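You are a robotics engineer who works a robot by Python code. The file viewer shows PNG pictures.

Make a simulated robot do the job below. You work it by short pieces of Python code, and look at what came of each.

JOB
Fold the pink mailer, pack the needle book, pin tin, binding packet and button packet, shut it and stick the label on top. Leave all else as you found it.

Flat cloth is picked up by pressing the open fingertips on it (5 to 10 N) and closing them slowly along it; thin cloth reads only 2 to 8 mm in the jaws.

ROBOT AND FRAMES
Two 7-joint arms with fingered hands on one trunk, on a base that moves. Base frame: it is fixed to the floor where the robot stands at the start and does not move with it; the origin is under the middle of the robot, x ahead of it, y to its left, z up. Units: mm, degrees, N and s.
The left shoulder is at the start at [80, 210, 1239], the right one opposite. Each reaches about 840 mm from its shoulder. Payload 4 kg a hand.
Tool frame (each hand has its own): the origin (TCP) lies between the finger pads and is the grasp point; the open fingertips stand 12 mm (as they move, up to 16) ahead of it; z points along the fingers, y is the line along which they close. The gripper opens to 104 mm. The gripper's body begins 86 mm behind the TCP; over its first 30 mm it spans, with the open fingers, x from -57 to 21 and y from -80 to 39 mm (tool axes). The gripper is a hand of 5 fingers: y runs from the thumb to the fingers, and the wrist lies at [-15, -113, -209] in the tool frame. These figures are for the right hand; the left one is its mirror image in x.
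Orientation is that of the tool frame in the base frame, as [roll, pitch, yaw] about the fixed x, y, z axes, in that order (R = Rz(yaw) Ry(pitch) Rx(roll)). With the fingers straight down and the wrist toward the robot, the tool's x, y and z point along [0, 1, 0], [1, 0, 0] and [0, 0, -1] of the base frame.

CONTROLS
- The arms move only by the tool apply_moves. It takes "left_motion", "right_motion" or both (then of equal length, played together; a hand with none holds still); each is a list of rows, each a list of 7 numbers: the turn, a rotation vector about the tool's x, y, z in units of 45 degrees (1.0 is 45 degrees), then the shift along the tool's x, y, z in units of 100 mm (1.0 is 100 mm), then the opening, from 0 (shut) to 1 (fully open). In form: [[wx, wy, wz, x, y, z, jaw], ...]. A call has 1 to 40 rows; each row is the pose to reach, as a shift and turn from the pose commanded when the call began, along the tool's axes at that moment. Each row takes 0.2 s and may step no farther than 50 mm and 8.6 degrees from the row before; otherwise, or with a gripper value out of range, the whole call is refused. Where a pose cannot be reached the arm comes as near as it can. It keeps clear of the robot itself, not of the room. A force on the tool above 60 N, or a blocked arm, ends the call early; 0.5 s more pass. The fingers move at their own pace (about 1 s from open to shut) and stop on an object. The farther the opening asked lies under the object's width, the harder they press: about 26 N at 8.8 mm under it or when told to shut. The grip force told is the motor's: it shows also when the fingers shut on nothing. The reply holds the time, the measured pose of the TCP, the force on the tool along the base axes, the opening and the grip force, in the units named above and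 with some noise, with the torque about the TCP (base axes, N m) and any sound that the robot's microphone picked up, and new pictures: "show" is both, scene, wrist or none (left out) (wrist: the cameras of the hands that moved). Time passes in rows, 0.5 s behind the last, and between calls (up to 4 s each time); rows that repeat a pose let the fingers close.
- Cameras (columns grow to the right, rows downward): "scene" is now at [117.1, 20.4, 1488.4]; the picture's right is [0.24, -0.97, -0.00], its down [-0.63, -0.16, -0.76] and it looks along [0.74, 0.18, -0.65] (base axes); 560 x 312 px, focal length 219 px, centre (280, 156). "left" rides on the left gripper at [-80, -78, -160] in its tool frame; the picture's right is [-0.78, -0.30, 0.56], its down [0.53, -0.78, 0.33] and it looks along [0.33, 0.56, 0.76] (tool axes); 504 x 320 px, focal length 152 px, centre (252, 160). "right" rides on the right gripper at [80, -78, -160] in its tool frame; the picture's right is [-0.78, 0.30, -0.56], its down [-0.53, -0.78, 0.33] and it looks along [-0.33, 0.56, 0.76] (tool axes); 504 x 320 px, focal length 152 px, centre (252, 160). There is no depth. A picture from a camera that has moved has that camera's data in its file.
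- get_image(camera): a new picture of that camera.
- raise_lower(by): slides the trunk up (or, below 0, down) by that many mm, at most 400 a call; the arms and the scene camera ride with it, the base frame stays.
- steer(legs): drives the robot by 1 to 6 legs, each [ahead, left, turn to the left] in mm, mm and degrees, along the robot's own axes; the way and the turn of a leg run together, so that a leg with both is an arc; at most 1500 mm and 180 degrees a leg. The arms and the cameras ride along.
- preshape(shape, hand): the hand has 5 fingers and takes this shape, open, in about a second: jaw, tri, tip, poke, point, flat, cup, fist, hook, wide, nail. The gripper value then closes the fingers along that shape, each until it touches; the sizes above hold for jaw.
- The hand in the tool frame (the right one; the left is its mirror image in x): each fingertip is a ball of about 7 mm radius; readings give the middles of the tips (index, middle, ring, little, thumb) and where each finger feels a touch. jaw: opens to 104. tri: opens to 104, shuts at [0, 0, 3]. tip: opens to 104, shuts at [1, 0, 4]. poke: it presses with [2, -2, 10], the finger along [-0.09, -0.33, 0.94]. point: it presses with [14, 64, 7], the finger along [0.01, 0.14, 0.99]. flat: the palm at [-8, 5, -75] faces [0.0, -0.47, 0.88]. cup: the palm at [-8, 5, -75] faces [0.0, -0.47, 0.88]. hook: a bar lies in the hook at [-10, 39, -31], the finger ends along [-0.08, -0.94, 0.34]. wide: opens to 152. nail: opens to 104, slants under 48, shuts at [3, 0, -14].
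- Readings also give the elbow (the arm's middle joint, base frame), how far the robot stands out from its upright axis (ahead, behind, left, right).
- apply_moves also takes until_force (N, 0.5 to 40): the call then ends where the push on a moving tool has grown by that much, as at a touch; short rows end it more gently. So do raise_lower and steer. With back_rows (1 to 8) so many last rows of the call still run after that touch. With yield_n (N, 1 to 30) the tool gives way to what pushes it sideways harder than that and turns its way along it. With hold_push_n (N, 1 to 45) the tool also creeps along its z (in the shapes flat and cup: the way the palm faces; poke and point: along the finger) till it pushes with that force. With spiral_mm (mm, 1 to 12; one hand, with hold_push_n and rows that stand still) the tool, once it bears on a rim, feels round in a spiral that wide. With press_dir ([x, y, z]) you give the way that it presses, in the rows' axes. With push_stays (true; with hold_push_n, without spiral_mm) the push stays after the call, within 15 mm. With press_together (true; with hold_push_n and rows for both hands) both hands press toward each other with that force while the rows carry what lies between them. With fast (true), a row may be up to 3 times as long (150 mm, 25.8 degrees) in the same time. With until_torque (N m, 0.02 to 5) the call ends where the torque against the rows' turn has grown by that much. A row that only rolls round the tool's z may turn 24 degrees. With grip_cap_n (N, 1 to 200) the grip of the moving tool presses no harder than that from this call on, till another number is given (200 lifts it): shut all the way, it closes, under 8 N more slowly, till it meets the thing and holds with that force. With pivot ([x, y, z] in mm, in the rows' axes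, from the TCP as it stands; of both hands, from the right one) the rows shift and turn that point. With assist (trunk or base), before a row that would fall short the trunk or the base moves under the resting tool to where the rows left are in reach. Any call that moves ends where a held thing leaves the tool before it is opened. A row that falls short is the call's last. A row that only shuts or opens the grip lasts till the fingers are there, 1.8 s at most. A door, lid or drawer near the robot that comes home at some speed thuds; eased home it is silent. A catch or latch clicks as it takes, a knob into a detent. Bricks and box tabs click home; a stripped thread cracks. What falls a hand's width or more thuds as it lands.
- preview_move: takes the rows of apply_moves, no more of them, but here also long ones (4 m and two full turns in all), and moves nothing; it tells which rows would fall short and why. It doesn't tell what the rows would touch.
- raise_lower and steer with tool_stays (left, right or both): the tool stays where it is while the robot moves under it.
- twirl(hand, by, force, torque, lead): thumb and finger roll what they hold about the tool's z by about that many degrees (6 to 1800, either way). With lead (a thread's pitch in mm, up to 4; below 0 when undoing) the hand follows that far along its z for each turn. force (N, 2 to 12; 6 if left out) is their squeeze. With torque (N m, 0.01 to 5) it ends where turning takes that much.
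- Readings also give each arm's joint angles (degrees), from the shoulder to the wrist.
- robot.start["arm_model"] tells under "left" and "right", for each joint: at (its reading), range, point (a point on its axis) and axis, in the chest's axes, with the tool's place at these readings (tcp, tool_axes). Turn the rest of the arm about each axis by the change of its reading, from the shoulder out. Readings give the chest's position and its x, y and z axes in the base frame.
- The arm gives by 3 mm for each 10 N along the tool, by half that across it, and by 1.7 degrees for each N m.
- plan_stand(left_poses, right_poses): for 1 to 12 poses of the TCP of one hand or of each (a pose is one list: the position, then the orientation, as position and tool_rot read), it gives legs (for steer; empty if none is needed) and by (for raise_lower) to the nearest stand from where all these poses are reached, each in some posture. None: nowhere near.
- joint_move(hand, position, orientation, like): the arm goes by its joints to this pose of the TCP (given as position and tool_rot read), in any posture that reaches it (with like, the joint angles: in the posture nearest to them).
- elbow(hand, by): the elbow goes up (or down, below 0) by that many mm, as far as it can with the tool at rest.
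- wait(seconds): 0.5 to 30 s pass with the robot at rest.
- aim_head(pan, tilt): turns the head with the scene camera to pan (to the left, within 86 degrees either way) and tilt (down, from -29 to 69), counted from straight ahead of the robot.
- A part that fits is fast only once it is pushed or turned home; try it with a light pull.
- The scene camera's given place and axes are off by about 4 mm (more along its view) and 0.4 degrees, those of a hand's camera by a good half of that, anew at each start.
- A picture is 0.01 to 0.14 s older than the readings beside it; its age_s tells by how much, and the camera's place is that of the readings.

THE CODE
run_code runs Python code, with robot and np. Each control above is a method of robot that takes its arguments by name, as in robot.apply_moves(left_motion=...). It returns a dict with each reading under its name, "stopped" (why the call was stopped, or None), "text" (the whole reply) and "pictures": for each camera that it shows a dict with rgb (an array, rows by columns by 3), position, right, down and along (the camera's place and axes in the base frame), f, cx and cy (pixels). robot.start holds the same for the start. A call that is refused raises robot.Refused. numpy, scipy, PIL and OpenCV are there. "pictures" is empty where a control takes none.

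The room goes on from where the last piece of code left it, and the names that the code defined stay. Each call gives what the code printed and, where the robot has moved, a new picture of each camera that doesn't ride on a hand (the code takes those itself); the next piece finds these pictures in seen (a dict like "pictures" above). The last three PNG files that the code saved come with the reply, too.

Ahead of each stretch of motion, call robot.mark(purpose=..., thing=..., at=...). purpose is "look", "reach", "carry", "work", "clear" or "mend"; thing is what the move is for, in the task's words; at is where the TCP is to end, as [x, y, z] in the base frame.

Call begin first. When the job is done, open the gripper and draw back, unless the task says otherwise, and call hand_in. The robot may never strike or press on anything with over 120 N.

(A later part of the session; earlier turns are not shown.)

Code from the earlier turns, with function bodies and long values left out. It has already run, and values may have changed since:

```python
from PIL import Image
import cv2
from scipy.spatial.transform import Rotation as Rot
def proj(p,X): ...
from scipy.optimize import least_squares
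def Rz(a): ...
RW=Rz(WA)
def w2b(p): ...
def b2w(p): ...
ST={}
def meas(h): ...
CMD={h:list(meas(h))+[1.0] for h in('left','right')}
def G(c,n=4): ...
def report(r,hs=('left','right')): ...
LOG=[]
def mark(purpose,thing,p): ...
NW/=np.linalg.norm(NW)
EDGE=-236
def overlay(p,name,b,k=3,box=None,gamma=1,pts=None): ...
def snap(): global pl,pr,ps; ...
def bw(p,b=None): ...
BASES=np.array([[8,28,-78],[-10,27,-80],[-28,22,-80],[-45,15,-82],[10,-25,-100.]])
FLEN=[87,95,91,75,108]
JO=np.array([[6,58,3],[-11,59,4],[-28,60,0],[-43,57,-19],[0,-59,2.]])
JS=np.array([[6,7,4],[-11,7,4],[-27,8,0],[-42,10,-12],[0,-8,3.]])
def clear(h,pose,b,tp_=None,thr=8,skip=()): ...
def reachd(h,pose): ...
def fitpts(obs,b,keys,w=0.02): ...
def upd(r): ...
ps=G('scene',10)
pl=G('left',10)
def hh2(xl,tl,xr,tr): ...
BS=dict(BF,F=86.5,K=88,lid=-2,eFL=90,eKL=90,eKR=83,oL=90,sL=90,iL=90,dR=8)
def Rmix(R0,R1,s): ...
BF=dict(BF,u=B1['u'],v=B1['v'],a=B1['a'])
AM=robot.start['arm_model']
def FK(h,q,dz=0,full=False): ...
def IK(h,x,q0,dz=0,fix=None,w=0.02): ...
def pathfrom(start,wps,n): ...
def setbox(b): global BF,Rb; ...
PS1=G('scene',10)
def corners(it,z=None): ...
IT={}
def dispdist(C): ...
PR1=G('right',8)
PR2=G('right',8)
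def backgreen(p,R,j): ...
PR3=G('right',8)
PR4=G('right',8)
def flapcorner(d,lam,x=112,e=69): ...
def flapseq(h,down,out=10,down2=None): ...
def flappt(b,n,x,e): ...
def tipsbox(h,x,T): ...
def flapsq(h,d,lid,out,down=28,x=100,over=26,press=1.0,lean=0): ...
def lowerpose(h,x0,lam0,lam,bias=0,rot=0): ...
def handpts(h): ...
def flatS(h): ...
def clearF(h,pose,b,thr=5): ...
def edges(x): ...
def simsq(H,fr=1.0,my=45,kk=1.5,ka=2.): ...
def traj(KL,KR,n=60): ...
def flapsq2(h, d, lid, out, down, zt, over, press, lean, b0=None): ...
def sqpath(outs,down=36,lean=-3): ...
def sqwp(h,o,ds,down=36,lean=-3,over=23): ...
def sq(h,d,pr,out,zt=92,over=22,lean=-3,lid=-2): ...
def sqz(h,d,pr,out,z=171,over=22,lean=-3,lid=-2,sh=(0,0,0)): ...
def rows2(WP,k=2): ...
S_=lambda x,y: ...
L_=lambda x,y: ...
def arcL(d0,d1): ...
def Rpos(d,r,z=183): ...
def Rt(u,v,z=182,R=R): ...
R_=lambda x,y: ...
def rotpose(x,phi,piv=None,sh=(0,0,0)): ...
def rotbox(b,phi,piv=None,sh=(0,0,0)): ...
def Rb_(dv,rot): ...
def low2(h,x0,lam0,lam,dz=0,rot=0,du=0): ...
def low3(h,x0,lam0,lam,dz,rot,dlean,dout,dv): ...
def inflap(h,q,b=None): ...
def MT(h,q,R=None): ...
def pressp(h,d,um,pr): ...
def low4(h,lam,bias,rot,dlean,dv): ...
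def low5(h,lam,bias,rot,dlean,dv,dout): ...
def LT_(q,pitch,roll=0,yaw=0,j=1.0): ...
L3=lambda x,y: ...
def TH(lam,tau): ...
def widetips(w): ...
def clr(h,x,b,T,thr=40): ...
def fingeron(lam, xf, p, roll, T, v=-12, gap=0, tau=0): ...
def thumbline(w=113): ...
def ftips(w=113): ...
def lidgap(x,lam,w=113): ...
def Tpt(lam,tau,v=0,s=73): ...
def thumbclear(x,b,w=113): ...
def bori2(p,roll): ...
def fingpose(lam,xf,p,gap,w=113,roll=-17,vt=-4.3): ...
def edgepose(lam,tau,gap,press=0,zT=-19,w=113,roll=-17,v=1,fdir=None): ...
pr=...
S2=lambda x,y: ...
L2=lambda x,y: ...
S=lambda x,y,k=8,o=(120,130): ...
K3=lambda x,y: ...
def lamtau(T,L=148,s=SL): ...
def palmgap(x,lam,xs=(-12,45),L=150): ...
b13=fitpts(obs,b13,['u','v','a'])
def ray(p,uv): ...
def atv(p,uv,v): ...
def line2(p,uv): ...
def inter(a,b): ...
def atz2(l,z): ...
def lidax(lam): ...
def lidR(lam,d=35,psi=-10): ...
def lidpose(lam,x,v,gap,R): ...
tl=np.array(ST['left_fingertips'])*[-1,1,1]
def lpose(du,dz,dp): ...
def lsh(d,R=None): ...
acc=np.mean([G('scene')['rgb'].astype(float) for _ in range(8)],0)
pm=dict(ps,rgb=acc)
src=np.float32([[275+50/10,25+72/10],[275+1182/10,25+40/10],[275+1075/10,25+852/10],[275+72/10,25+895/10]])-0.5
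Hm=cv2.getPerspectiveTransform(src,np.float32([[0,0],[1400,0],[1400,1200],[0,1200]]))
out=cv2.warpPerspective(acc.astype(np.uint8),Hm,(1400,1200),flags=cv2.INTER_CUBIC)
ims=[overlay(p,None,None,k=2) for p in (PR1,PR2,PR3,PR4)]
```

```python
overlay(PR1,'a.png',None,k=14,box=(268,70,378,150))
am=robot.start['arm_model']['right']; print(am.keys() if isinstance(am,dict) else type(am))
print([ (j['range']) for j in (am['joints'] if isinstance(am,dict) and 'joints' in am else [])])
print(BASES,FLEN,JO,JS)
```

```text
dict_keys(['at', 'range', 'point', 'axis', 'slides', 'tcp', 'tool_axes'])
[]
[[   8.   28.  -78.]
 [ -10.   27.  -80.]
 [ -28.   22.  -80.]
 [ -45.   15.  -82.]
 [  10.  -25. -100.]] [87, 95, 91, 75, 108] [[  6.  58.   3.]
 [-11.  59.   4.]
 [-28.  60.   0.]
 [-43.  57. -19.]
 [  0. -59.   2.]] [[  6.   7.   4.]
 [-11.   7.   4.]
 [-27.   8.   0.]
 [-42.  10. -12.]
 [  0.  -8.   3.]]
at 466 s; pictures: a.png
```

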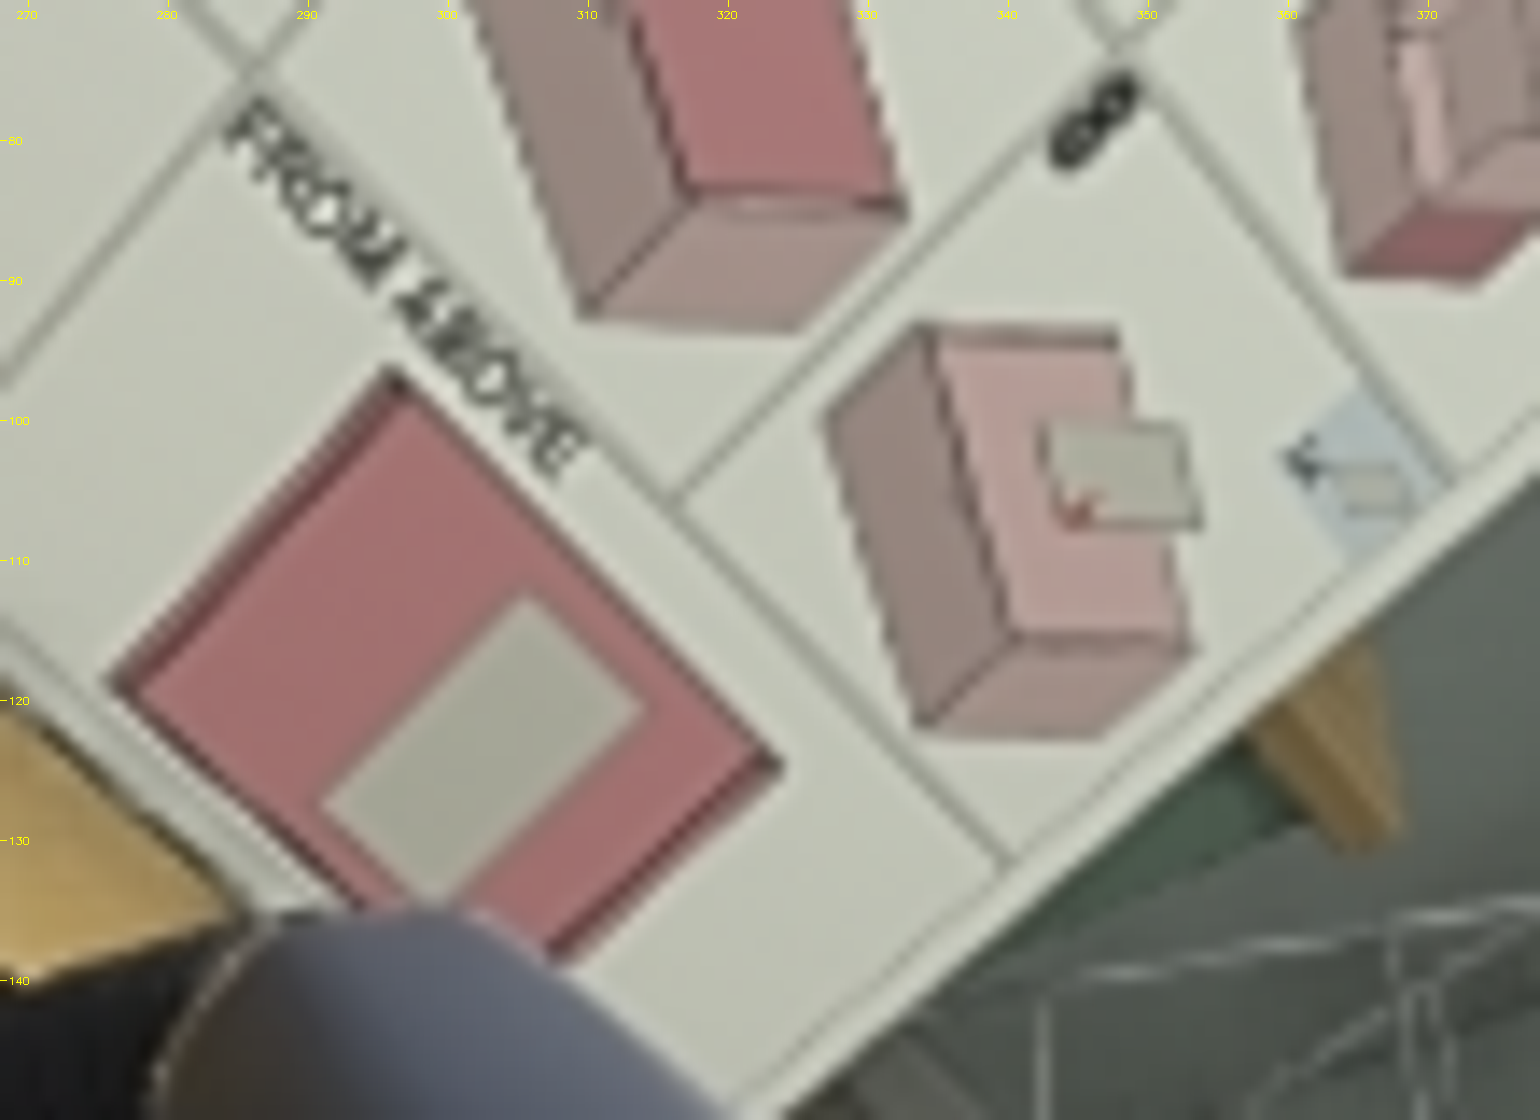

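```python
def isect(a,b,c,d):
    a,b,c,d=map(np.array,(a,b,c,d)); t=np.linalg.solve(np.c_[b-a,c-d].astype(float),c-a); return a+t[0]*(b-a)
BRc=isect((104,682),(360,907),(786,766),(563,964))
Hc=cv2.getPerspectiveTransform(np.float32([(392,364),(786,766),BRc,(104,682)]),np.float32([(79,118.5),(79,-118.5),(-79,-118.5),(-79,118.5)]))
Lc=cv2.perspectiveTransform(np.float32([[(527,592),(646,711),(321,803)]]),Hc)[0]; print(Lc.round(1),'centre',((Lc[1]+Lc[2])/2).round(1))
print(np.array(AM['right']['range']), ST['right_joint angles'])
# label frame
lab=IT['lab']; RL=Rz(lab['a']); Lc0=np.array([lab['u'],lab['v'],lab['z']])
def hori(head,pitch,up):  # fingers along heading, pitched down; up=+1 fingers on top, -1 thumb on top
    z=Rz(head)@np.array([np.cos(np.radians(pitch)),0,-np.sin(np.radians(pitch))]); y=up*(Rz(head)@np.array([np.sin(np.radians(pitch)),0,np.cos(np.radians(pitch))]))
    return np.c_[np.cross(y,z),y,z]
rng=np.random.default_rng(0); rg=np.array(AM['right']['range'])
def allik(h,x,n=25,dz=0):
    out=[]; rg=np.array(AM[h]['range'])
    for i in range(n):
        q,e=IK(h,x,rng.uniform(rg[:,0]*.8,rg[:,1]*.8),dz,w=0.001)
        if e<1: out.append((round(float(np.minimum(q-rg[:,0],rg[:,1]-q).min())),q.round().tolist(),FK(h,q,dz,True)[2][3].round().tolist()))
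    return sorted(out,reverse=True)
G0=Lc0+RL@np.array([-59.5+10,0,0])
for up,pit in((-1,0),(1,18)):
    for psi in(0,20,35):
        R=hori(lab['a']+psi,pit,up); x=[G0,R,.3]; s=allik('right',x,16)
        print(up,psi,round(reachd('right',x)),len(s)); [print('    ',t) for t in s[:3]]
```

```text
[[ 56.4  16.4]
 [ 56.3 -56.7]
 [-57.3  14.8]] centre [ -0.5 -21. ]
[[-107.  107.]
 [ -66.  124.]
 [-147.  147.]
 [   2.  147.]
 [-164.  164.]
 [-115.  115.]
 [-172.  172.]] [55.0, 43.2, -77.2, 106.9, 59.3, -79.5, -39.0]
-1 0 201 11
     (14, [87.0, -51.0, -7.0, 133.0, 47.0, -66.0, 99.0], [-523.0, 19.0, 214.0])
     (14, [61.0, -50.0, 1.0, 133.0, -133.0, 51.0, -65.0], [-627.0, -15.0, 210.0])
     (14, [60.0, -50.0, 1.0, 133.0, 47.0, -50.0, 116.0], [-629.0, -17.0, 210.0])
-1 20 229 7
     (19, [87.0, -31.0, -2.0, 128.0, 52.0, -93.0, 95.0], [-516.0, -55.0, 141.0])
     (19, [29.0, -41.0, 30.0, 128.0, 66.0, -64.0, 113.0], [-684.0, -118.0, 170.0])
     (19, [28.0, -41.0, 30.0, 128.0, -114.0, 63.0, -66.0], [-687.0, -120.0, 171.0])
-1 35 263 10
     (26, [19.0, -30.0, 45.0, 121.0, 72.0, -83.0, 105.0], [-656.0, -162.0, 134.0])
     (26, [18.0, -30.0, 46.0, 121.0, 72.0, -83.0, 106.0], [-659.0, -164.0, 135.0])
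     (26, [12.0, -34.0, 48.0, 121.0, -105.0, 78.0, -73.0], [-678.0, -176.0, 145.0])
1 0 357 12
     (27, [63.0, -39.0, 8.0, 99.0, 131.0, -72.0, -131.0], [-598.0, -42.0, 168.0])
     (26, [81.0, -38.0, 4.0, 99.0, 120.0, -81.0, -124.0], [-539.0, -28.0, 164.0])
     (26, [60.0, -40.0, 9.0, 99.0, -47.0, 71.0, 48.0], [-608.0, -46.0, 169.0])
1 20 382 14
     (35, [33.0, -31.0, 29.0, 93.0, -48.0, 79.0, 61.0], [-642.0, -127.0, 138.0])
     (31, [46.0, -28.0, 25.0, 93.0, 125.0, -84.0, -115.0], [-610.0, -110.0, 130.0])
     (25, [61.0, -25.0, 18.0, 93.0, -62.0, 90.0, 69.0], [-573.0, -98.0, 123.0])
1 35 409 10
     (27, [-12.0, -39.0, 48.0, 86.0, -29.0, 77.0, 55.0], [-703.0, -254.0, 161.0])
     (23, [-18.0, -43.0, 47.0, 86.0, -21.0, 75.0, 49.0], [-715.0, -280.0, 177.0])
     (10, [61.0, -13.0, 21.0, 86.0, 111.0, -105.0, -102.0], [-542.0, -149.0, 99.0])
at 466 s; pictures: none, as the robot has not moved
```

```python
snap()
obs=[(ps,'bottom',0,S(955,588)),(ps,'bottom',3,S(317,878)),(ps,'front',2,S(222,817)),(pl,'front',2,S(283,912,6,(255,90))),(pr,'bottom',0,S(168,964,7,(190,30))),(pr,'front',2,S(557,137,7,(190,30)))]
b15=fitpts(obs,dict(b13,lid=91,tuck=90),['u','v','a']); setbox(b15); BS.update(lid=91,tuck=90)
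def fam(h,x,q0,q2s):
    out=[]; rg=np.array(AM[h]['range']); q=np.array(q0,float)
    for q2 in q2s:
        q1,e=IK(h,x,q,w=0.001,fix=(1,q2))
        if e<1.5 and abs(q1[1]-q2)<1.5: q=q1; out.append((round(float(np.minimum(q-rg[:,0],rg[:,1]-q).min())),q.round().astype(int).tolist(),FK(h,q,0,True)[2][3].round().astype(int).tolist()))
    return out
for back,rt in((0,0),(120,0),(200,0),(200,60)):
  for psi in(10,25):
    sh=np.array([back,rt,0.])
    xg=[G0+sh,hori(lab['a']+psi,0,-1),.3]; xp=[bw([-49,-21,108],BF)+sh,hori(BF['a']+psi,14,-1),0]
    print(back,rt,psi,round(reachd('right',xg)),round(reachd('right',xp)))
    for t in fam('right',xg,[40,-20,10,110,60,-50,110],(-20,0,20)): print('   g',t)
    for t in fam('right',xp,[40,-20,10,110,60,-50,110],(-20,0,20)): print('   p',t)
```

```text
{'u': -91.9, 'v': 11.1, 'a': -3.9} res [ 0.7  0.4  0.9  1.   0.2 -0.2 -0.3 -0.3  0.2  0.2  1.3 -2.1]
0 0 10 212 310
0 0 25 240 285
120 0 10 252 395
120 0 25 274 378
   g (29, [-5, -20, 40, 118, 48, -62, 135], [-624, -224, 110])
   g (8, [-81, 20, 139, 118, 36, -83, 111], [-502, -109, 110])
200 0 10 302 460
   g (4, [103, -20, -66, 112, 14, -60, 139], [-500, -115, 108])
200 0 25 320 447
   g (18, [-61, -20, 79, 108, 42, -54, 154], [-576, -310, 106])
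   g (38, [-52, 20, 101, 108, 26, -77, 118], [-457, -131, 107])
200 60 10 291 491
   g (17, [78, -20, -57, 115, 3, -53, 155], [-547, -120, 109])
200 60 25 299 473
   g (8, [99, -20, -64, 113, 23, -68, 127], [-507, -114, 108])
at 466 s; pictures: none, as the robot has not moved
```

```python
def IKe(h,x,phi,seeds):
    rg=np.array(AM[h]['range']); s_=-1 if h=='right' else 1
    pts=FK(h,np.zeros(7),0,True)[2]; Sh=pts[1]; L1=np.linalg.norm(pts[3]-pts[1]); L2=np.linalg.norm(pts[5]-pts[3])
    Wr=x[0]+x[1]@np.array([15*s_,-113,-209.]); d=np.linalg.norm(Wr-Sh); n=(Wr-Sh)/d
    a=(L1*L1-L2*L2+d*d)/(2*d); r=np.sqrt(max(L1*L1-a*a,1))
    e1=np.array([-.3,0,-1.]); e1-=n*(e1@n); e1/=np.linalg.norm(e1); e2=np.cross(n,e1)*s_
    if e2[1]*s_<0: e2=-e2
    E=Sh+a*n+r*(np.cos(np.radians(phi))*e1+np.sin(np.radians(phi))*e2); best=None
    for q0 in seeds:
        def f(q):
            p,R,pp=FK(h,q,0,True); return np.concatenate([p-x[0],Rot.from_matrix(R@x[1].T).as_rotvec()*300,.1*(pp[3]-E)])
        s=least_squares(f,np.clip(q0,rg[:,0]+1,rg[:,1]-1),bounds=(rg[:,0],rg[:,1]),max_nfev=40); q=s.x
        if np.linalg.norm(s.fun[:6])<1.5 and np.linalg.norm(s.fun[6:])<4:
            m=np.minimum(q-rg[:,0],rg[:,1]-q).min()
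            if best is None or m>best[0]: best=(round(float(m)),q.round().astype(int).tolist(),FK(h,q,0,True)[2][3].round().astype(int).tolist())
    return best
print([p.round() for p in FK('right',np.zeros(7),0,True)[2]])
seeds=[np.array([20,0,0,110,70,-50,100.]),np.array([-30,10,50,110,50,-60,130.])]
for back,psi in((0,25),(130,25),(200,10),(200,25)):
    sh=np.array([back,0,0.])
    xg=[G0+sh,hori(lab['a']+psi,0,-1),.3]; xp=[bw([-49,-21,108],BF)+sh,hori(BF['a']+psi,14,-1),0]
    print(back,psi)
    for phi in(-20,0,20,40): print('   ',phi,'g',IKe('right',xg,phi,seeds),' p',IKe('right',xp,phi,seeds))
```

```text
[array([-507., -227.,  457.]), array([-507., -227.,  387.]), array([-507., -227.,  297.]), array([-527., -227.,   87.]), array([-507., -227.,   -9.]), array([-507., -227., -213.]), array([-506., -227., -283.])]
0 25
    -20 g (21, [73, -27, 8, 125, 57, -94, 98], [-549, -80, 128])  p (0, [-107, 28, 81, 116, -25, -78, 172], [-566, -102, 120])
    0 g (22, [39, -33, 29, 125, 65, -78, 107], [-639, -110, 144])  p None
    20 g (22, [14, -43, 39, 125, 72, -62, 114], [-712, -162, 177])  p None
    40 g (12, [-4, -54, 42, 125, 78, -44, 119], [-760, -230, 224])  p None
130 25
    -20 g (30, [69, -13, -20, 117, 40, -76, 121], [-545, -147, 100])  p (6, [-63, 35, 51, 93, -19, -76, 166], [-449, -75, 134])
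    0 g (30, [0, -16, 37, 117, 46, -64, 134], [-607, -216, 104])  p None
    20 g (24, [-31, -29, 55, 117, 49, -51, 148], [-649, -294, 131])  p None
    40 g (8, [-47, -43, 58, 117, 48, -38, 164], [-664, -373, 177])  p None
200 10
    -20 g (19, [88, -12, -58, 112, 15, -58, 149], [-527, -154, 96])  p None
    0 g (4, [-23, -8, 41, 112, 15, -54, 168], [-563, -237, 92])  p None
    20 g None  p None
    40 g None  p None
200 25
    -20 g (0, [107, -4, -70, 108, 34, -69, 132], [-517, -194, 88])  p (7, [-47, 42, 40, 76, -17, -71, 165], [-388, -77, 155])
    0 g (29, [-51, -8, 79, 108, 38, -62, 143], [-551, -250, 91])  p (0, [-38, 39, 25, 77, -11, -73, 172], [-377, -112, 141])
    20 g (15, [-63, -24, 78, 108, 42, -52, 157], [-581, -329, 115])  p None
    40 g (0, [-69, -38, 74, 108, 43, -42, 172], [-591, -397, 154])  p None
at 466 s; pictures: none, as the robot has not moved
```

```python
sA=[np.array([30,-25,25,95,125,-80,-115.])]; sB=[np.array([30,-25,25,95,-40,75,55.]),np.array([60,10,-10,90,10,75,20.])]
for psi in(-5,10,25):
    xg=[G0,hori(lab['a']+psi,15,1),.3]; xp=[bw([-49,-21,108],BF),hori(BF['a']+psi,12,1),0]
    print('psi',psi,round(reachd('right',xg)),round(reachd('right',xp)))
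    for phi in(-10,20,50):
        print('   ',phi,'gA',IKe('right',xg,phi,sA),' pA',IKe('right',xp,phi,sA))
        print('   ',phi,'gB',IKe('right',xg,phi,sB),' pB',IKe('right',xp,phi,sB))
```

```text
psi -5 365 442
    -10 gA (0, [33, -44, 9, 97, 164, -61, -159], [-692, -105, 183])  pA None
    -10 gB (22, [30, -44, 10, 97, -13, 61, 18], [-699, -115, 185])  pB (48, [41, -18, -78, 78, 33, 64, -56], [-594, -177, 104])
    20 gA None  pA None
    20 gB (18, [-1, -48, 11, 97, 20, 62, -7], [-744, -229, 202])  pB (38, [41, 0, -101, 78, 61, 77, -70], [-515, -246, 87])
    50 gA None  pA None
    50 gB (14, [-30, -52, 10, 97, 47, 75, -27], [-725, -349, 220])  pB (20, [18, 19, -102, 78, 85, 95, -75], [-416, -276, 105])
psi 10 379 413
    -10 gA (27, [43, -34, 19, 94, 137, -75, -129], [-637, -95, 150])  pA None
    -10 gB (32, [43, -34, 19, 94, -43, 75, 51], [-637, -95, 150])  pB (46, [22, -20, -52, 85, 16, 49, -35], [-618, -199, 109])
    20 gA (0, [12, -42, 24, 94, 164, -65, -149], [-717, -176, 178])  pA None
    20 gB (23, [11, -43, 24, 94, -15, 65, 30], [-719, -180, 179])  pB (49, [-58, -9, 4, 85, 51, 60, -55], [-544, -283, 94])
    50 gA None  pA None
    50 gB (14, [-17, -52, 22, 94, 16, 65, 6], [-745, -292, 215])  pB None
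psi 25 401 399
    -10 gA (24, [43, -23, 28, 89, 125, -91, -113], [-599, -129, 118])  pA (0, [28, -24, -41, 89, 156, -44, -172], [-631, -175, 118])
    -10 gB (24, [43, -23, 28, 89, -55, 91, 67], [-599, -129, 118])  pB (45, [19, -21, -37, 89, -14, 42, 1], [-625, -200, 112])
    20 gA (16, [7, -35, 38, 89, 148, -76, -129], [-690, -194, 151])  pA None
    20 gB (31, [7, -35, 38, 89, -32, 76, 52], [-690, -194, 151])  pB (51, [-52, -15, 10, 89, 30, 45, -29], [-568, -301, 102])
    50 gA None  pA None
    50 gB (18, [-19, -48, 36, 89, -4, 70, 31], [-732, -291, 198])  pB (0, [-107, -25, 42, 89, 61, 60, -47], [-478, -363, 121])
at 466 s; pictures: none, as the robot has not moved
```

```python
PSI=8; PG=15
RG=hori(lab['a']+PSI,PG,1)
def labp(a,l,z): return Lc0+RL@np.array([a-59.5,l,z])   # a: from the label's near edge along it
x0=CMD['right']
def jsim(q0,q1,n=12,shape=None):
    for s in np.linspace(0,1,n):
        q=q0+(q1-q0)*s; p,R,pts=FK('right',q,0,True); x=[p,R,1.]
        C=np.array([pts[3]+(pts[5]-pts[3])*t for t in np.linspace(0,1,8)])
        print(round(s,2),'tcp',p.round(),'wr',pts[5].round(),'elb',pts[3].round(),clear('right',x,BS,None,45),'fore disp',round((dispdist(C)-55).min()),'tab',round((np.hypot(np.maximum(0,EDGE-C@NW),np.maximum(0,C[:,2]))-55).min()),hh2(meas('left'),tl,x,JO)[0])
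xs=[x0[0]+np.array([-25,-25,110]),x0[1],1.]
qs,e=IK('right',xs,np.array(ST['right_joint angles'],float),w=.05); print(qs.round(),e)
for back,up in((45,70),):
    xe=[labp(-back,0,up),RG,1.]
    for phi in(10,30): print(IKe('right',xe,phi,sB))
    qe=np.array(IKe('right',xe,20,sB)[1],float); jsim(qs,qe)
```

```text
[ 54.  57. -64. 115.  75. -92. -29.] 0.02533901839934436
(18, [47, -48, 25, 110, -39, 77, 57], [-662, -51, 199])
(11, [28, -55, 25, 110, -23, 69, 43], [-730, -101, 229])
0.0 tcp [-178. -156.  177.] wr [-221. -247.  393.] elb [-375. -435.  216.] {} fore disp 95 tab 161 198
0.09 tcp [-112. -131.  218.] wr [-220. -266.  382.] elb [-389. -404.  175.] {} fore disp 65 tab 120 195
0.18 tcp [ -54. -150.  263.] wr [-223. -286.  362.] elb [-409. -368.  140.] {} fore disp 63 tab 85 220
0.27 tcp [ -16. -207.  294.] wr [-229. -306.  333.] elb [-435. -329.  114.] {} fore disp 70 tab 59 241
0.36 tcp [  -7. -285.  302.] wr [-242. -323.  296.] elb [-464. -289.   96.] {} fore disp 74 tab 46 275
0.45 tcp [ -28. -364.  289.] wr [-263. -336.  255.] elb [-497. -249.   87.] {} fore disp 72 tab 63 312
0.55 tcp [ -75. -426.  265.] wr [-293. -344.  212.] elb [-532. -210.   88.] {} fore disp 63 tab 78 343
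0.64 tcp [-135. -461.  240.] wr [-332. -346.  171.] elb [-568. -174.   97.] {'wrist>disp': 43} fore disp 40 tab 84 366
0.73 tcp [-195. -465.  220.] wr [-381. -342.  135.] elb [-603. -141.  115.] {'wrist>disp': 43} fore disp 42 tab 75 382
0.82 tcp [-246. -442.  202.] wr [-437. -335.  108.] elb [-638. -114.  141.] {} fore disp 86 tab 53 396
0.91 tcp [-289. -397.  180.] wr [-500. -326.   94.] elb [-670.  -91.  174.] {'thumb>disp': 40, 'thumbtip>disp': 31} fore disp 147 tab 49 415
1.0 tcp [-335. -336.  152.] wr [-566. -317.   95.] elb [-698.  -74.  212.] {'thumbtip>disp': 45} fore disp 212 tab 88 428
at 466 s; pictures: none, as the robot has not moved
```

```python
def IKv(h,x,q0,ev):
    rg=np.array(AM[h]['range'])
    def f(q):
        p,R,pp=FK(h,q,0,True); return np.concatenate([p-x[0],Rot.from_matrix(R@x[1].T).as_rotvec()*300,[.1*(pp[3][1]-ev)]])
    s=least_squares(f,q0,bounds=(rg[:,0],rg[:,1])); return s.x,np.linalg.norm(s.fun[:6])
def simpath(h,q,poses,every=2,tp_=None):
    for i,x in enumerate(poses):
        q,e=IK(h,x,q,w=0.05)
        if i%every==0 or i==len(poses)-1: print('  ',i,x[0].round(),q.round(),round(e,1),'elb',FK(h,q,0,True)[2][3].round(),clear(h,x,BS,tp_,25))
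    return q
PSI=10; PG=16; RG=hori(lab['a']+PSI,PG,1); RP=hori(BF['a']+PSI,12,1)
xe=[labp(-12,0,95),hori(lab['a']+PSI+6,PG-8,1),1.]
qe,e=IKv('right',xe,np.array([0,-55,22,108,5,62,15.]),-235); print(qe.round(),e); jsim(qs,qe,12)
path=pathfrom(xe,[[labp(-28,0,35),RG,.3],[labp(-22,0,2),RG,.3],[labp(10,0,0),RG,.25],[labp(0,0,25),RG,0],[labp(-5,40,70),RG,0],[bw([-75,-130,160],BF),Rmix(RG,RP,.6),0],[bw([-52,-21,140],BF),RP,0],[bw([-49,-21,108],BF),RP,0]],26)
simpath('right',qe,path,2)
```

```text
[ -4. -56.  30. 107.   1.  66.  27.] 1.707972960083912e-13
0.0 tcp [-178. -156.  177.] wr [-221. -247.  393.] elb [-375. -435.  216.] {} fore disp 95 tab 161 198
0.09 tcp [-126. -100.  219.] wr [-217. -249.  381.] elb [-379. -394.  173.] {} fore disp 58 tab 118 163
0.18 tcp [-80. -82. 262.] wr [-216. -253.  358.] elb [-395. -351.  138.] {} fore disp 53 tab 83 169
0.27 tcp [ -41. -100.  289.] wr [-218. -257.  326.] elb [-421. -309.  111.] {} fore disp 64 tab 56 189
0.36 tcp [ -17. -144.  289.] wr [-226. -259.  286.] elb [-457. -270.   94.] {} fore disp 69 tab 45 201
0.45 tcp [ -13. -200.  264.] wr [-243. -261.  241.] elb [-500. -238.   87.] {} fore disp 69 tab 66 222
0.55 tcp [ -34. -256.  224.] wr [-271. -263.  194.] elb [-549. -215.   90.] {} fore disp 52 tab 81 249
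0.64 tcp [ -77. -305.  185.] wr [-310. -267.  151.] elb [-599. -200.  102.] {'wrist>disp': 26} fore disp 23 tab 78 281
0.73 tcp [-134. -341.  160.] wr [-359. -277.  115.] elb [-649. -196.  124.] {'thumb>disp': 34, 'thumbtip>disp': 26, 'wrist>disp': 16} fore disp 31 tab 60 316
0.82 tcp [-195. -360.  154.] wr [-415. -295.   91.] elb [-694. -201.  153.] {'wrist>table': 40, 'thumb>disp': 20, 'thumbtip>disp': 9, 'palm>disp': 42, 'wrist>disp': 29} fore disp 74 tab 36 356
0.91 tcp [-252. -361.  162.] wr [-474. -322.   83.] elb [-734. -215.  190.] {'wrist>table': 35, 'thumb>disp': 23, 'thumbtip>disp': 13} fore disp 122 tab 31 401
1.0 tcp [-306. -345.  176.] wr [-529. -359.   92.] elb [-765. -235.  233.] {'thumbtip>disp': 29} fore disp 166 tab 52 422
   0 [-309. -344.  162.] [ -2. -56.  28. 106.   0.  66.  26.] 0.0 elb [-766. -229.  235.] {}
   2 [-316. -342.  136.] [  0. -57.  25. 105.  -0.  65.  23.] 0.0 elb [-768. -218.  238.] {'thumbtip>disp': 23}
   4 [-319. -342.  103.] [  2. -55.  23. 100.  -1.  65.  21.] 0.0 elb [-763. -213.  230.] {'thumbtip>disp': 17}
   6 [-291. -350.   83.] [ -1. -48.  24.  96.  -2.  63.  20.] 0.0 elb [-743. -224.  201.] {'wrist>table': 9, 'index>disp': 24, 'indextip>disp': 11, 'middletip>disp': 12, 'ringtip>disp': 14, 'littletip>disp': 18, 'thumb>disp': 9, 'thumbtip>disp': -9}
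   8 [-293. -343.  111.] [  1. -52.  23. 102.  -1.  60.  21.] 0.0 elb [-755. -218.  217.] {'thumb>disp': 15, 'thumbtip>disp': 10}
   10 [-287. -311.  146.] [  4. -56.  17. 112.  -2.  55.  17.] 0.0 elb [-766. -201.  237.] {}
   12 [-265. -269.  153.] [  7. -54.   8. 115.  -5.  52.  12.] 0.0 elb [-760. -194.  228.] {}
   14 [-240. -225.  155.] [  9. -51.  -1. 115.  -7.  48.   6.] 0.0 elb [-748. -188.  212.] {}
   16 [-215. -182.  158.] [ 13. -46. -11. 113.  -9.  44.  -0.] 0.0 elb [-732. -181.  193.] {}
   18 [-190. -139.  160.] [ 17. -41. -22. 111.  -9.  41.  -6.] 0.0 elb [-712. -171.  174.] {}
   20 [-170.  -94.  158.] [ 23. -37. -33. 106.  -8.  40. -12.] 0.0 elb [-690. -161.  158.] {}
   22 [-157.  -47.  149.] [ 30. -34. -44.  99.  -7.  41. -17.] 0.0 elb [-669. -151.  146.] {}
   24 [-145.   -8.  133.] [ 37. -31. -54.  91.  -6.  44. -20.] 0.0 elb [-647. -142.  135.] {}
   25 [-142.   -6.  110.] [ 39. -29. -54.  85.  -6.  48. -20.] 0.0 elb [-638. -144.  130.] {'thumb>front': 4, 'thumbtip>front': 18, 'thumb>lid': 5, 'thumbtip>lid': 8, 'thumb>tuck': 5, 'thumbtip>tuck': 11, 'wrist>table': 23}
at 466 s; pictures: none, as the robot has not moved
```

```python
import copy
def withdz(dz):
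    global ST
    ST0=ST; ST=copy.copy(ST0); ST['chest position']=list(np.array(ST0['chest position'])+[0,0,dz]); return ST0
def jmin(q0,q1,n=23):
    out={}; L=0; pp=None
    for s in np.linspace(0,1,n):
        q=q0+(q1-q0)*s; p,R,pts=FK('right',q,0,True); x=[p,R,1.]
        C=np.array([pts[3]+(pts[5]-pts[3])*t for t in np.linspace(0,1,8)])
        d=clear('right',x,None,None,400); 
        for k,v in d.items(): kk=k.split('>')[1]; out[kk]=min(out.get(kk,999),v)
        out['fdisp']=min(out.get('fdisp',999),round((dispdist(C)-55).min()))
        if pp is not None: L+=np.linalg.norm(p-pp)
        pp=p
    return out,round(L)
qn=np.array(ST['right_joint angles'],float)
for dz in(110,150):
    ST0=withdz(dz)
    try:
        for a,l,up,dpsi,dp in((-30,0,90,0,0),(-30,60,100,0,0),(-30,60,100,-10,10),(-40,110,110,0,10),(-60,0,70,0,0)):
            for ev in(-200,-260):
                xe=[labp(a,l,up),hori(lab['a']+PSI+dpsi,PG+dp,1),1.]
                qe,e=IKv('right',xe,np.array([0,-45,22,80,5,62,15.]),ev); print(dz,(a,l,up,dpsi,dp),ev,qe.round(),round(e),jmin(qn,qe))
    finally: ST=ST0
```

```text
110 (-30, 0, 90, 0, 0) -200 [  5. -49.  22.  90.  -6.  71.  22.] 0 ({'table': 70, 'disp': 10, 'fdisp': 55}, 684)
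110 (-30, 0, 90, 0, 0) -260 [ -9. -53.  19.  90.   9.  71.  10.] 0 ({'table': 72, 'disp': -2, 'fdisp': 79}, 678)
110 (-30, 60, 100, 0, 0) -200 [  6. -52.  10.  96.  -2.  67.  10.] 0 ({'table': 91, 'disp': 30, 'fdisp': 88}, 614)
110 (-30, 60, 100, 0, 0) -260 [ -8. -54.   8.  96.  12.  68.  -2.] 0 ({'table': 93, 'disp': 33, 'fdisp': 113}, 616)
110 (-30, 60, 100, -10, 10) -200 [  6. -59.   1. 106.  13.  54.  -8.] 0 ({'table': 99, 'disp': 42, 'fdisp': 134}, 586)
110 (-30, 60, 100, -10, 10) -260 [ -7. -59.  -0. 106.  28.  58. -21.] 0 ({'table': 99, 'disp': 49, 'fdisp': 139}, 614)
110 (-40, 110, 110, 0, 10) -200 [  6. -60.  -1. 108.   1.  53.  -1.] 0 ({'table': 99, 'disp': 78, 'fdisp': 141}, 538)
110 (-40, 110, 110, 0, 10) -260 [ -7. -60.  -2. 108.  17.  55. -15.] 0 ({'table': 99, 'disp': 85, 'fdisp': 139}, 558)
110 (-60, 0, 70, 0, 0) -200 [  5. -50.  21.  85.  -5.  77.  20.] 0 ({'table': 54, 'disp': -9, 'fdisp': 47}, 711)
110 (-60, 0, 70, 0, 0) -260 [ -9. -54.  17.  85.  10.  78.   9.] 0 ({'table': 50, 'disp': 8, 'fdisp': 80}, 701)
150 (-30, 0, 90, 0, 0) -200 [  5. -43.  22.  80.  -9.  76.  22.] 0 ({'table': 75, 'disp': 17, 'fdisp': 56}, 704)
150 (-30, 0, 90, 0, 0) -260 [-10. -47.  19.  80.   8.  75.  10.] 0 ({'table': 76, 'disp': 2, 'fdisp': 80}, 692)
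150 (-30, 60, 100, 0, 0) -200 [  6. -46.  10.  86.  -3.  72.  10.] 0 ({'table': 95, 'disp': 31, 'fdisp': 88}, 631)
150 (-30, 60, 100, 0, 0) -260 [ -9. -48.   8.  86.  12.  72.  -1.] 0 ({'table': 99, 'disp': 34, 'fdisp': 115}, 629)
150 (-30, 60, 100, -10, 10) -200 [  6. -53.   1.  97.  11.  58.  -7.] 0 ({'table': 99, 'disp': 43, 'fdisp': 136}, 597)
150 (-30, 60, 100, -10, 10) -260 [ -7. -53.  -0.  97.  27.  61. -19.] 0 ({'table': 99, 'disp': 50, 'fdisp': 160}, 623)
150 (-40, 110, 110, 0, 10) -200 [  6. -55.  -1.  99.   1.  57.  -1.] 0 ({'table': 99, 'disp': 79, 'fdisp': 147}, 551)
150 (-40, 110, 110, 0, 10) -260 [ -7. -55.  -2.  99.  17.  58. -14.] 0 ({'table': 99, 'disp': 85, 'fdisp': 170}, 567)
150 (-60, 0, 70, 0, 0) -200 [  5. -44.  21.  74.  -8.  82.  20.] 0 ({'table': 58, 'disp': -7, 'fdisp': 47}, 734)
150 (-60, 0, 70, 0, 0) -260 [ -9. -48.  17.  74.   9.  82.   9.] 0 ({'table': 58, 'disp': 6, 'fdisp': 80}, 718)
at 466 s; pictures: none, as the robot has not moved
```

```python
mark('clear','lid of the pink mailer',CMD['right'][0]+[0,0,120])
r=robot.raise_lower(by=120); upd(r); LOG.append(r['text'])
for h in('left','right'): CMD[h]=[*meas(h),CMD[h][2]]
report(r); print(ST['chest position'])
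snap(); overlay(ps,'a.png',None,k=8,box=(120,140,270,260)); overlay(pl,'b.png',BS,k=3); overlay(pr,'c.png',None,k=3)
```

```text
t 468.4 stopped: None
  left p [-108.4  138.6  313.5] err [0. 0. 0.] aerr 0.0 F [-0.1 -0.3  0.4] T [-0.01  0.02 -0.03] w 113.1 g 0.0 q [ 58.  70. -80. 121.  45. -76.  56.] elb [-379.  443.  399.]
  right p [-152.5 -133.7  186.2] err [0. 0. 0.] aerr 0.0 F [0.1 0.5 0.2] T [ 0.01 -0.01  0.  ] w 0.0 g 0.1 q [ 54.  44. -77. 106.  59. -80. -38.] elb [-400. -404.  288.]
[351.1, 51.9, 1356.9]
at 468 s; pictures: scene, a.png, b.png, c.png
```

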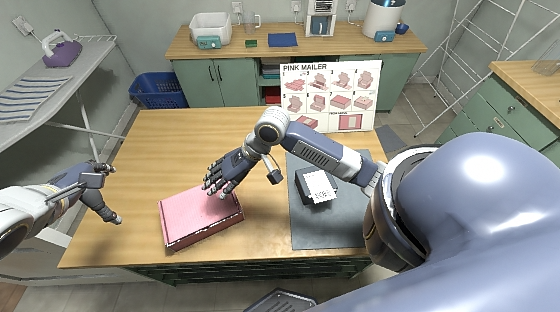

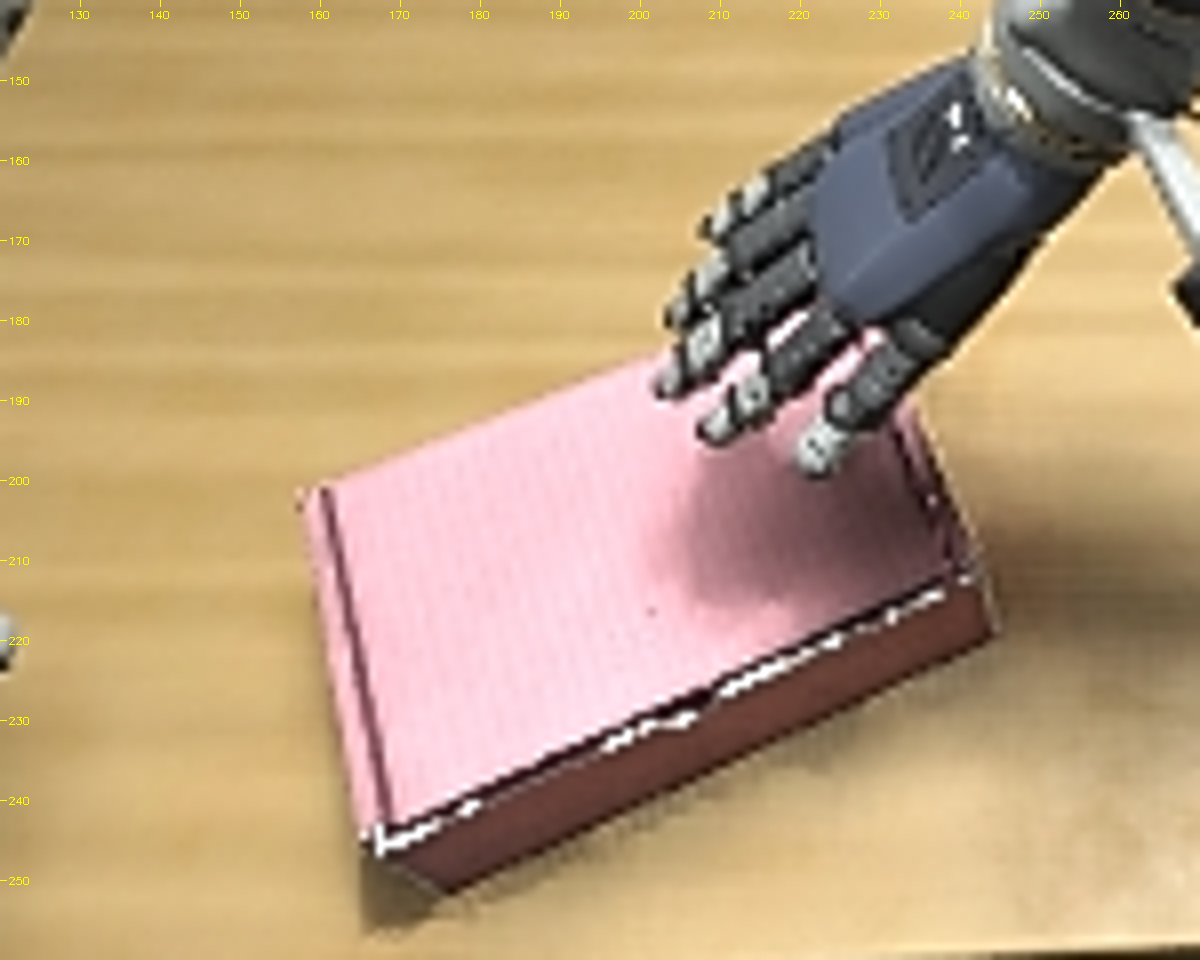

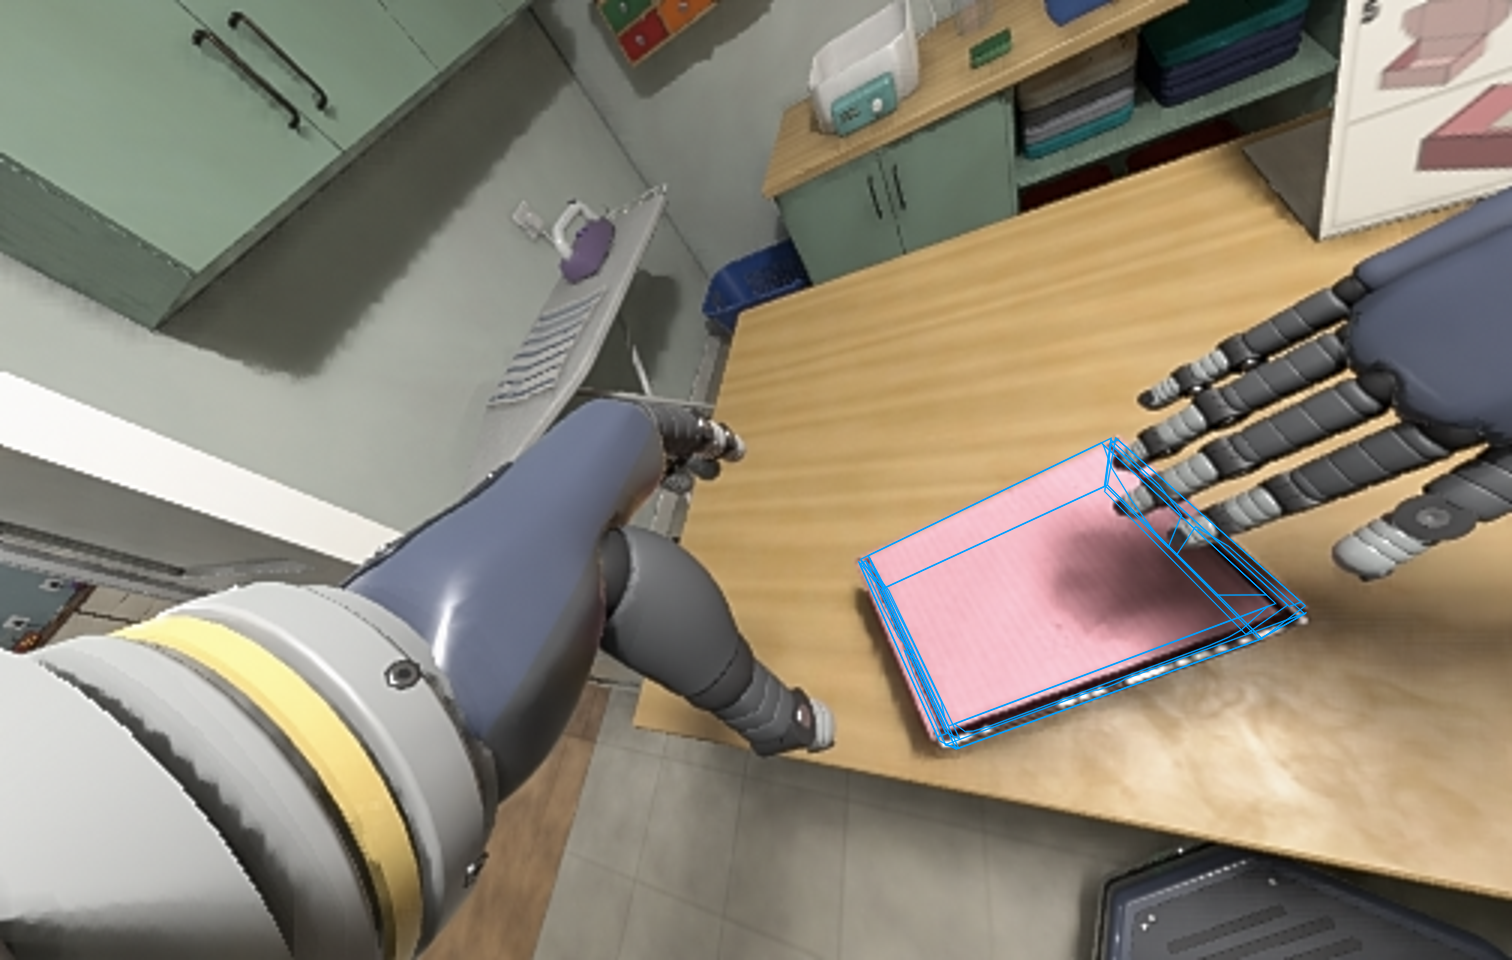

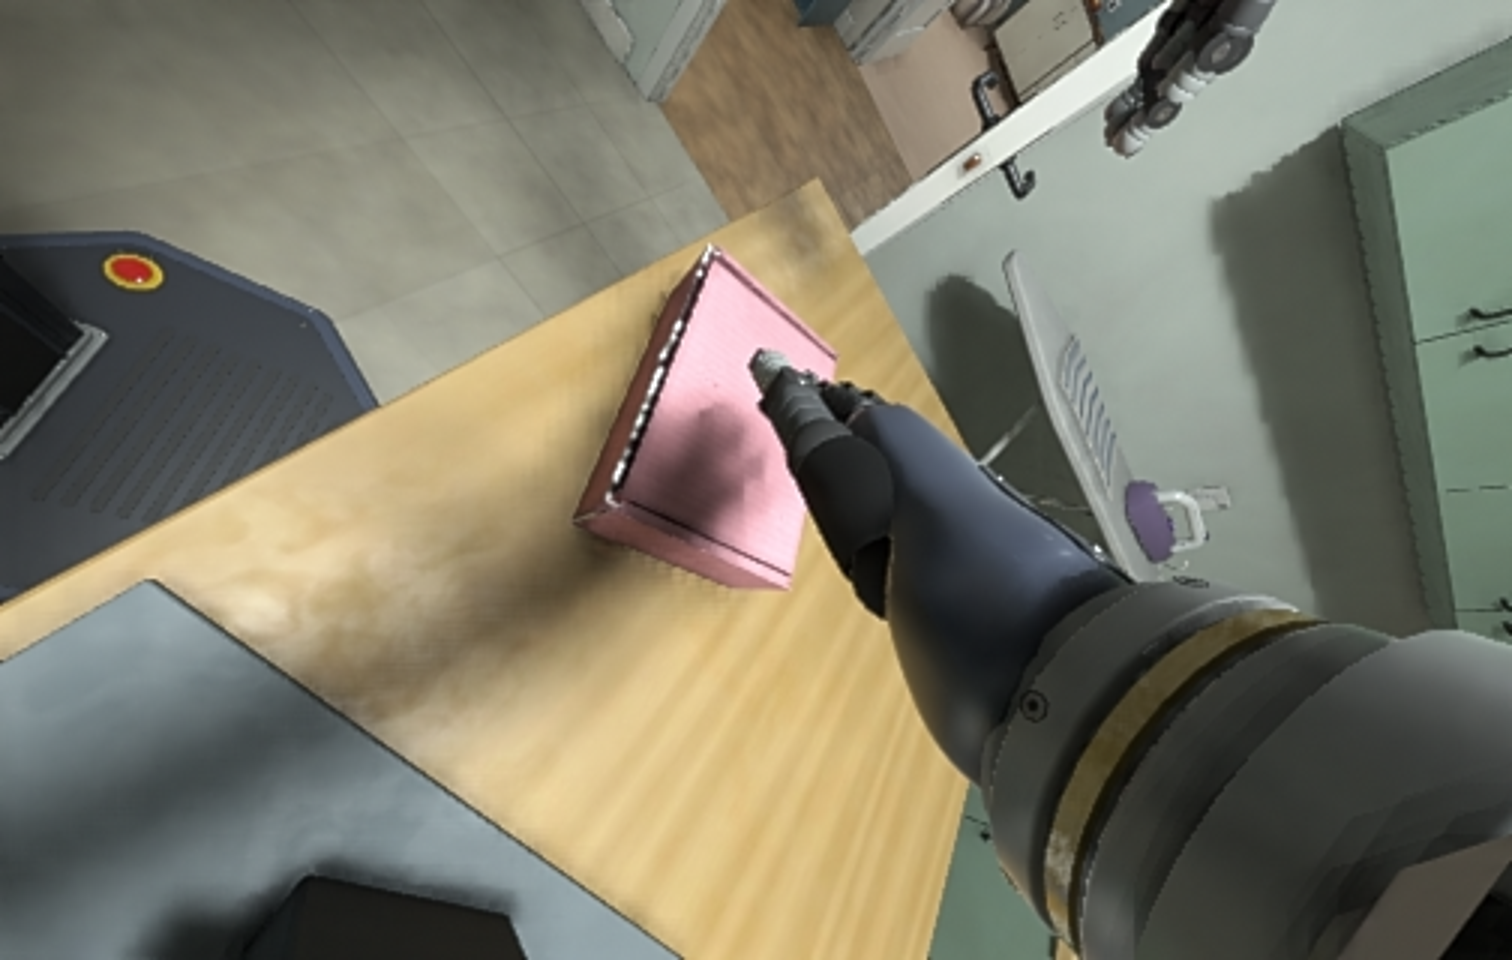

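```python
qn=np.array(ST['right_joint angles'],float)
xe=[labp(-40,100,100),hori(lab['a']+PSI,PG+9,1),1.]
qe,e=IKv('right',xe,np.array([0,-45,22,80,5,62,15.]),-240); print(qe.round(),e,jmin(qn,qe)); jsim(qn,qe,12)
path=pathfrom(xe,[[labp(-36,25,35),RG,.5],[labp(-26,0,2),RG,.3],[labp(10,0,0),RG,.25],[labp(0,0,25),RG,0],[labp(-5,40,70),RG,0],[bw([-75,-130,160],BF),Rmix(RG,RP,.6),0],[bw([-52,-21,140],BF),RP,0],[bw([-49,-21,108],BF),RP,0]],26)
simpath('right',qe,path,2)
```

```text
[ -2. -57.   0. 103.  11.  57.  -8.] 6.35736603339028e-13 ({'table': 99, 'disp': 71, 'fdisp': 146}, 566)
0.0 tcp [-156. -133.  187.] wr [-196. -220.  406.] elb [-402. -405.  288.] {} fore disp 169 tab 233 218
0.09 tcp [-119.  -69.  215.] wr [-199. -203.  395.] elb [-412. -364.  256.] {} fore disp 149 tab 201 157
0.18 tcp [-90. -30. 244.] wr [-205. -190.  378.] elb [-432. -324.  232.] {} fore disp 148 tab 177 110
0.27 tcp [-67. -15. 266.] wr [-216. -178.  356.] elb [-460. -286.  216.] {} fore disp 153 tab 163 95
0.36 tcp [-54. -21. 272.] wr [-233. -168.  328.] elb [-495. -253.  208.] {} fore disp 162 tab 166 114
0.45 tcp [-52. -42. 261.] wr [-257. -160.  296.] elb [-536. -227.  208.] {} fore disp 170 tab 185 148
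0.55 tcp [-66. -72. 238.] wr [-289. -155.  263.] elb [-581. -209.  216.] {} fore disp 167 tab 191 181
0.64 tcp [ -96. -108.  209.] wr [-329. -154.  231.] elb [-626. -199.  233.] {} fore disp 153 tab 176 202
0.73 tcp [-139. -145.  183.] wr [-376. -159.  202.] elb [-670. -198.  256.] {} fore disp 147 tab 148 237
0.82 tcp [-192. -182.  167.] wr [-430. -173.  181.] elb [-709. -206.  286.] {} fore disp 159 tab 134 286
0.91 tcp [-249. -215.  167.] wr [-487. -196.  168.] elb [-744. -220.  322.] {} fore disp 187 tab 138 343
1.0 tcp [-305. -242.  181.] wr [-542. -230.  166.] elb [-770. -240.  363.] {} fore disp 226 tab 155 379
   0 [-309. -260.  164.] [ -5. -55.   4.  97.  11.  62.  -5.] 0.0 elb [-762. -248.  350.] {}
   2 [-318. -297.  132.] [ -9. -48.  10.  83.  11.  73.   1.] 0.0 elb [-741. -263.  322.] {}
   4 [-320. -331.   96.] [-14. -41.  17.  68.  11.  81.   6.] 0.0 elb [-714. -275.  295.] {'thumbtip>disp': 23}
   6 [-291. -350.   83.] [-19. -36.  23.  64.  11.  80.   8.] 0.0 elb [-690. -283.  276.] {'wrist>table': 9, 'index>disp': 24, 'indextip>disp': 11, 'middletip>disp': 11, 'ringtip>disp': 13, 'littletip>disp': 18, 'thumb>disp': 10, 'thumbtip>disp': -9}
   8 [-293. -343.  111.] [-16. -41.  20.  73.  12.  76.   7.] 0.0 elb [-710. -281.  292.] {'thumb>disp': 15, 'thumbtip>disp': 10}
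   10 [-287. -311.  146.] [-12. -45.  14.  84.  12.  70.   2.] 0.0 elb [-729. -270.  309.] {}
   12 [-265. -269.  153.] [ -9. -43.   8.  87.  11.  67.  -3.] 0.0 elb [-722. -262.  300.] {}
   14 [-240. -226.  155.] [ -7. -39.   1.  87.  11.  64.  -8.] 0.0 elb [-707. -254.  285.] {}
   16 [-215. -182.  158.] [ -5. -34.  -6.  86.  11.  62. -13.] 0.0 elb [-689. -247.  269.] {}
   18 [-190. -139.  160.] [ -2. -28. -14.  83.  13.  60. -19.] 0.0 elb [-665. -240.  252.] {}
   20 [-170.  -94.  158.] [  0. -22. -24.  78.  17.  60. -25.] 0.0 elb [-637. -236.  236.] {}
   22 [-157.  -47.  149.] [  3. -15. -35.  71.  23.  63. -31.] 0.0 elb [-601. -235.  222.] {}
   24 [-145.   -8.  133.] [  2.  -5. -47.  61.  35.  70. -37.] 0.0 elb [-549. -241.  210.] {}
   25 [-142.   -6.  110.] [ -1.  -1. -50.  53.  42.  76. -36.] 0.0 elb [-522. -244.  207.] {'thumb>front': 4, 'thumbtip>front': 18, 'thumb>lid': 5, 'thumbtip>lid': 8, 'thumb>tuck': 5, 'thumbtip>tuck': 11, 'wrist>table': 23}
at 468 s; pictures: none, as the robot has not moved
```

```python
mark('reach','label',xe[0])
r=robot.preshape(shape='tri',hand='right'); upd(r); LOG.append(r['text']); CMD['right'][2]=1.0
print(ST['right_fingertips'])
try:
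    r=robot.joint_move(hand='right',position=[float(v) for v in w2b(xe[0])],orientation=[float(v) for v in Rot.from_matrix(RW@xe[1]).as_euler('xyz',degrees=True)],like=[float(v) for v in qe])
    upd(r); LOG.append(r['text']); CMD['right']=[xe[0].copy(),xe[1].copy(),1.0]; report(r)
except robot.Refused as e: print('refused',e)
snap(); overlay(pr,'c.png',None,k=3,pts=list(corners(IT['lab']))); overlay(pl,'b.png',None,k=3,pts=list(corners(IT['lab'])))
```

```text
[[9.3, 57.8, 4.2], [-8.9, 59.9, 3.5], [-25.1, -6.5, -50.4], [-36.5, -9.4, -56.8], [8.2, -53.6, 4.2]]
t 474.5 stopped: None
  left p [-107.5  139.2  313.2] err [ 0.8  0.6 -0.3] aerr 0.0 F [ 0.  -0.4  0.2] T [0.01 0.01 0.  ] w 113.1 g 0.1 q [ 58.  70. -80. 121.  46. -76.  56.] elb [-376.  444.  401.]
  right p [-305.6 -240.4  181.1] err [-1.   1.2  0.4] aerr 0.1 F [-0.3  0.3  0.4] T [-0.03  0.01  0.  ] w 103.1 g 0.0 q [ -2. -58.  -0. 103.  10.  58.  -7.] elb [-771. -237.  363.]
at 475 s; pictures: scene, c.png, b.png
```

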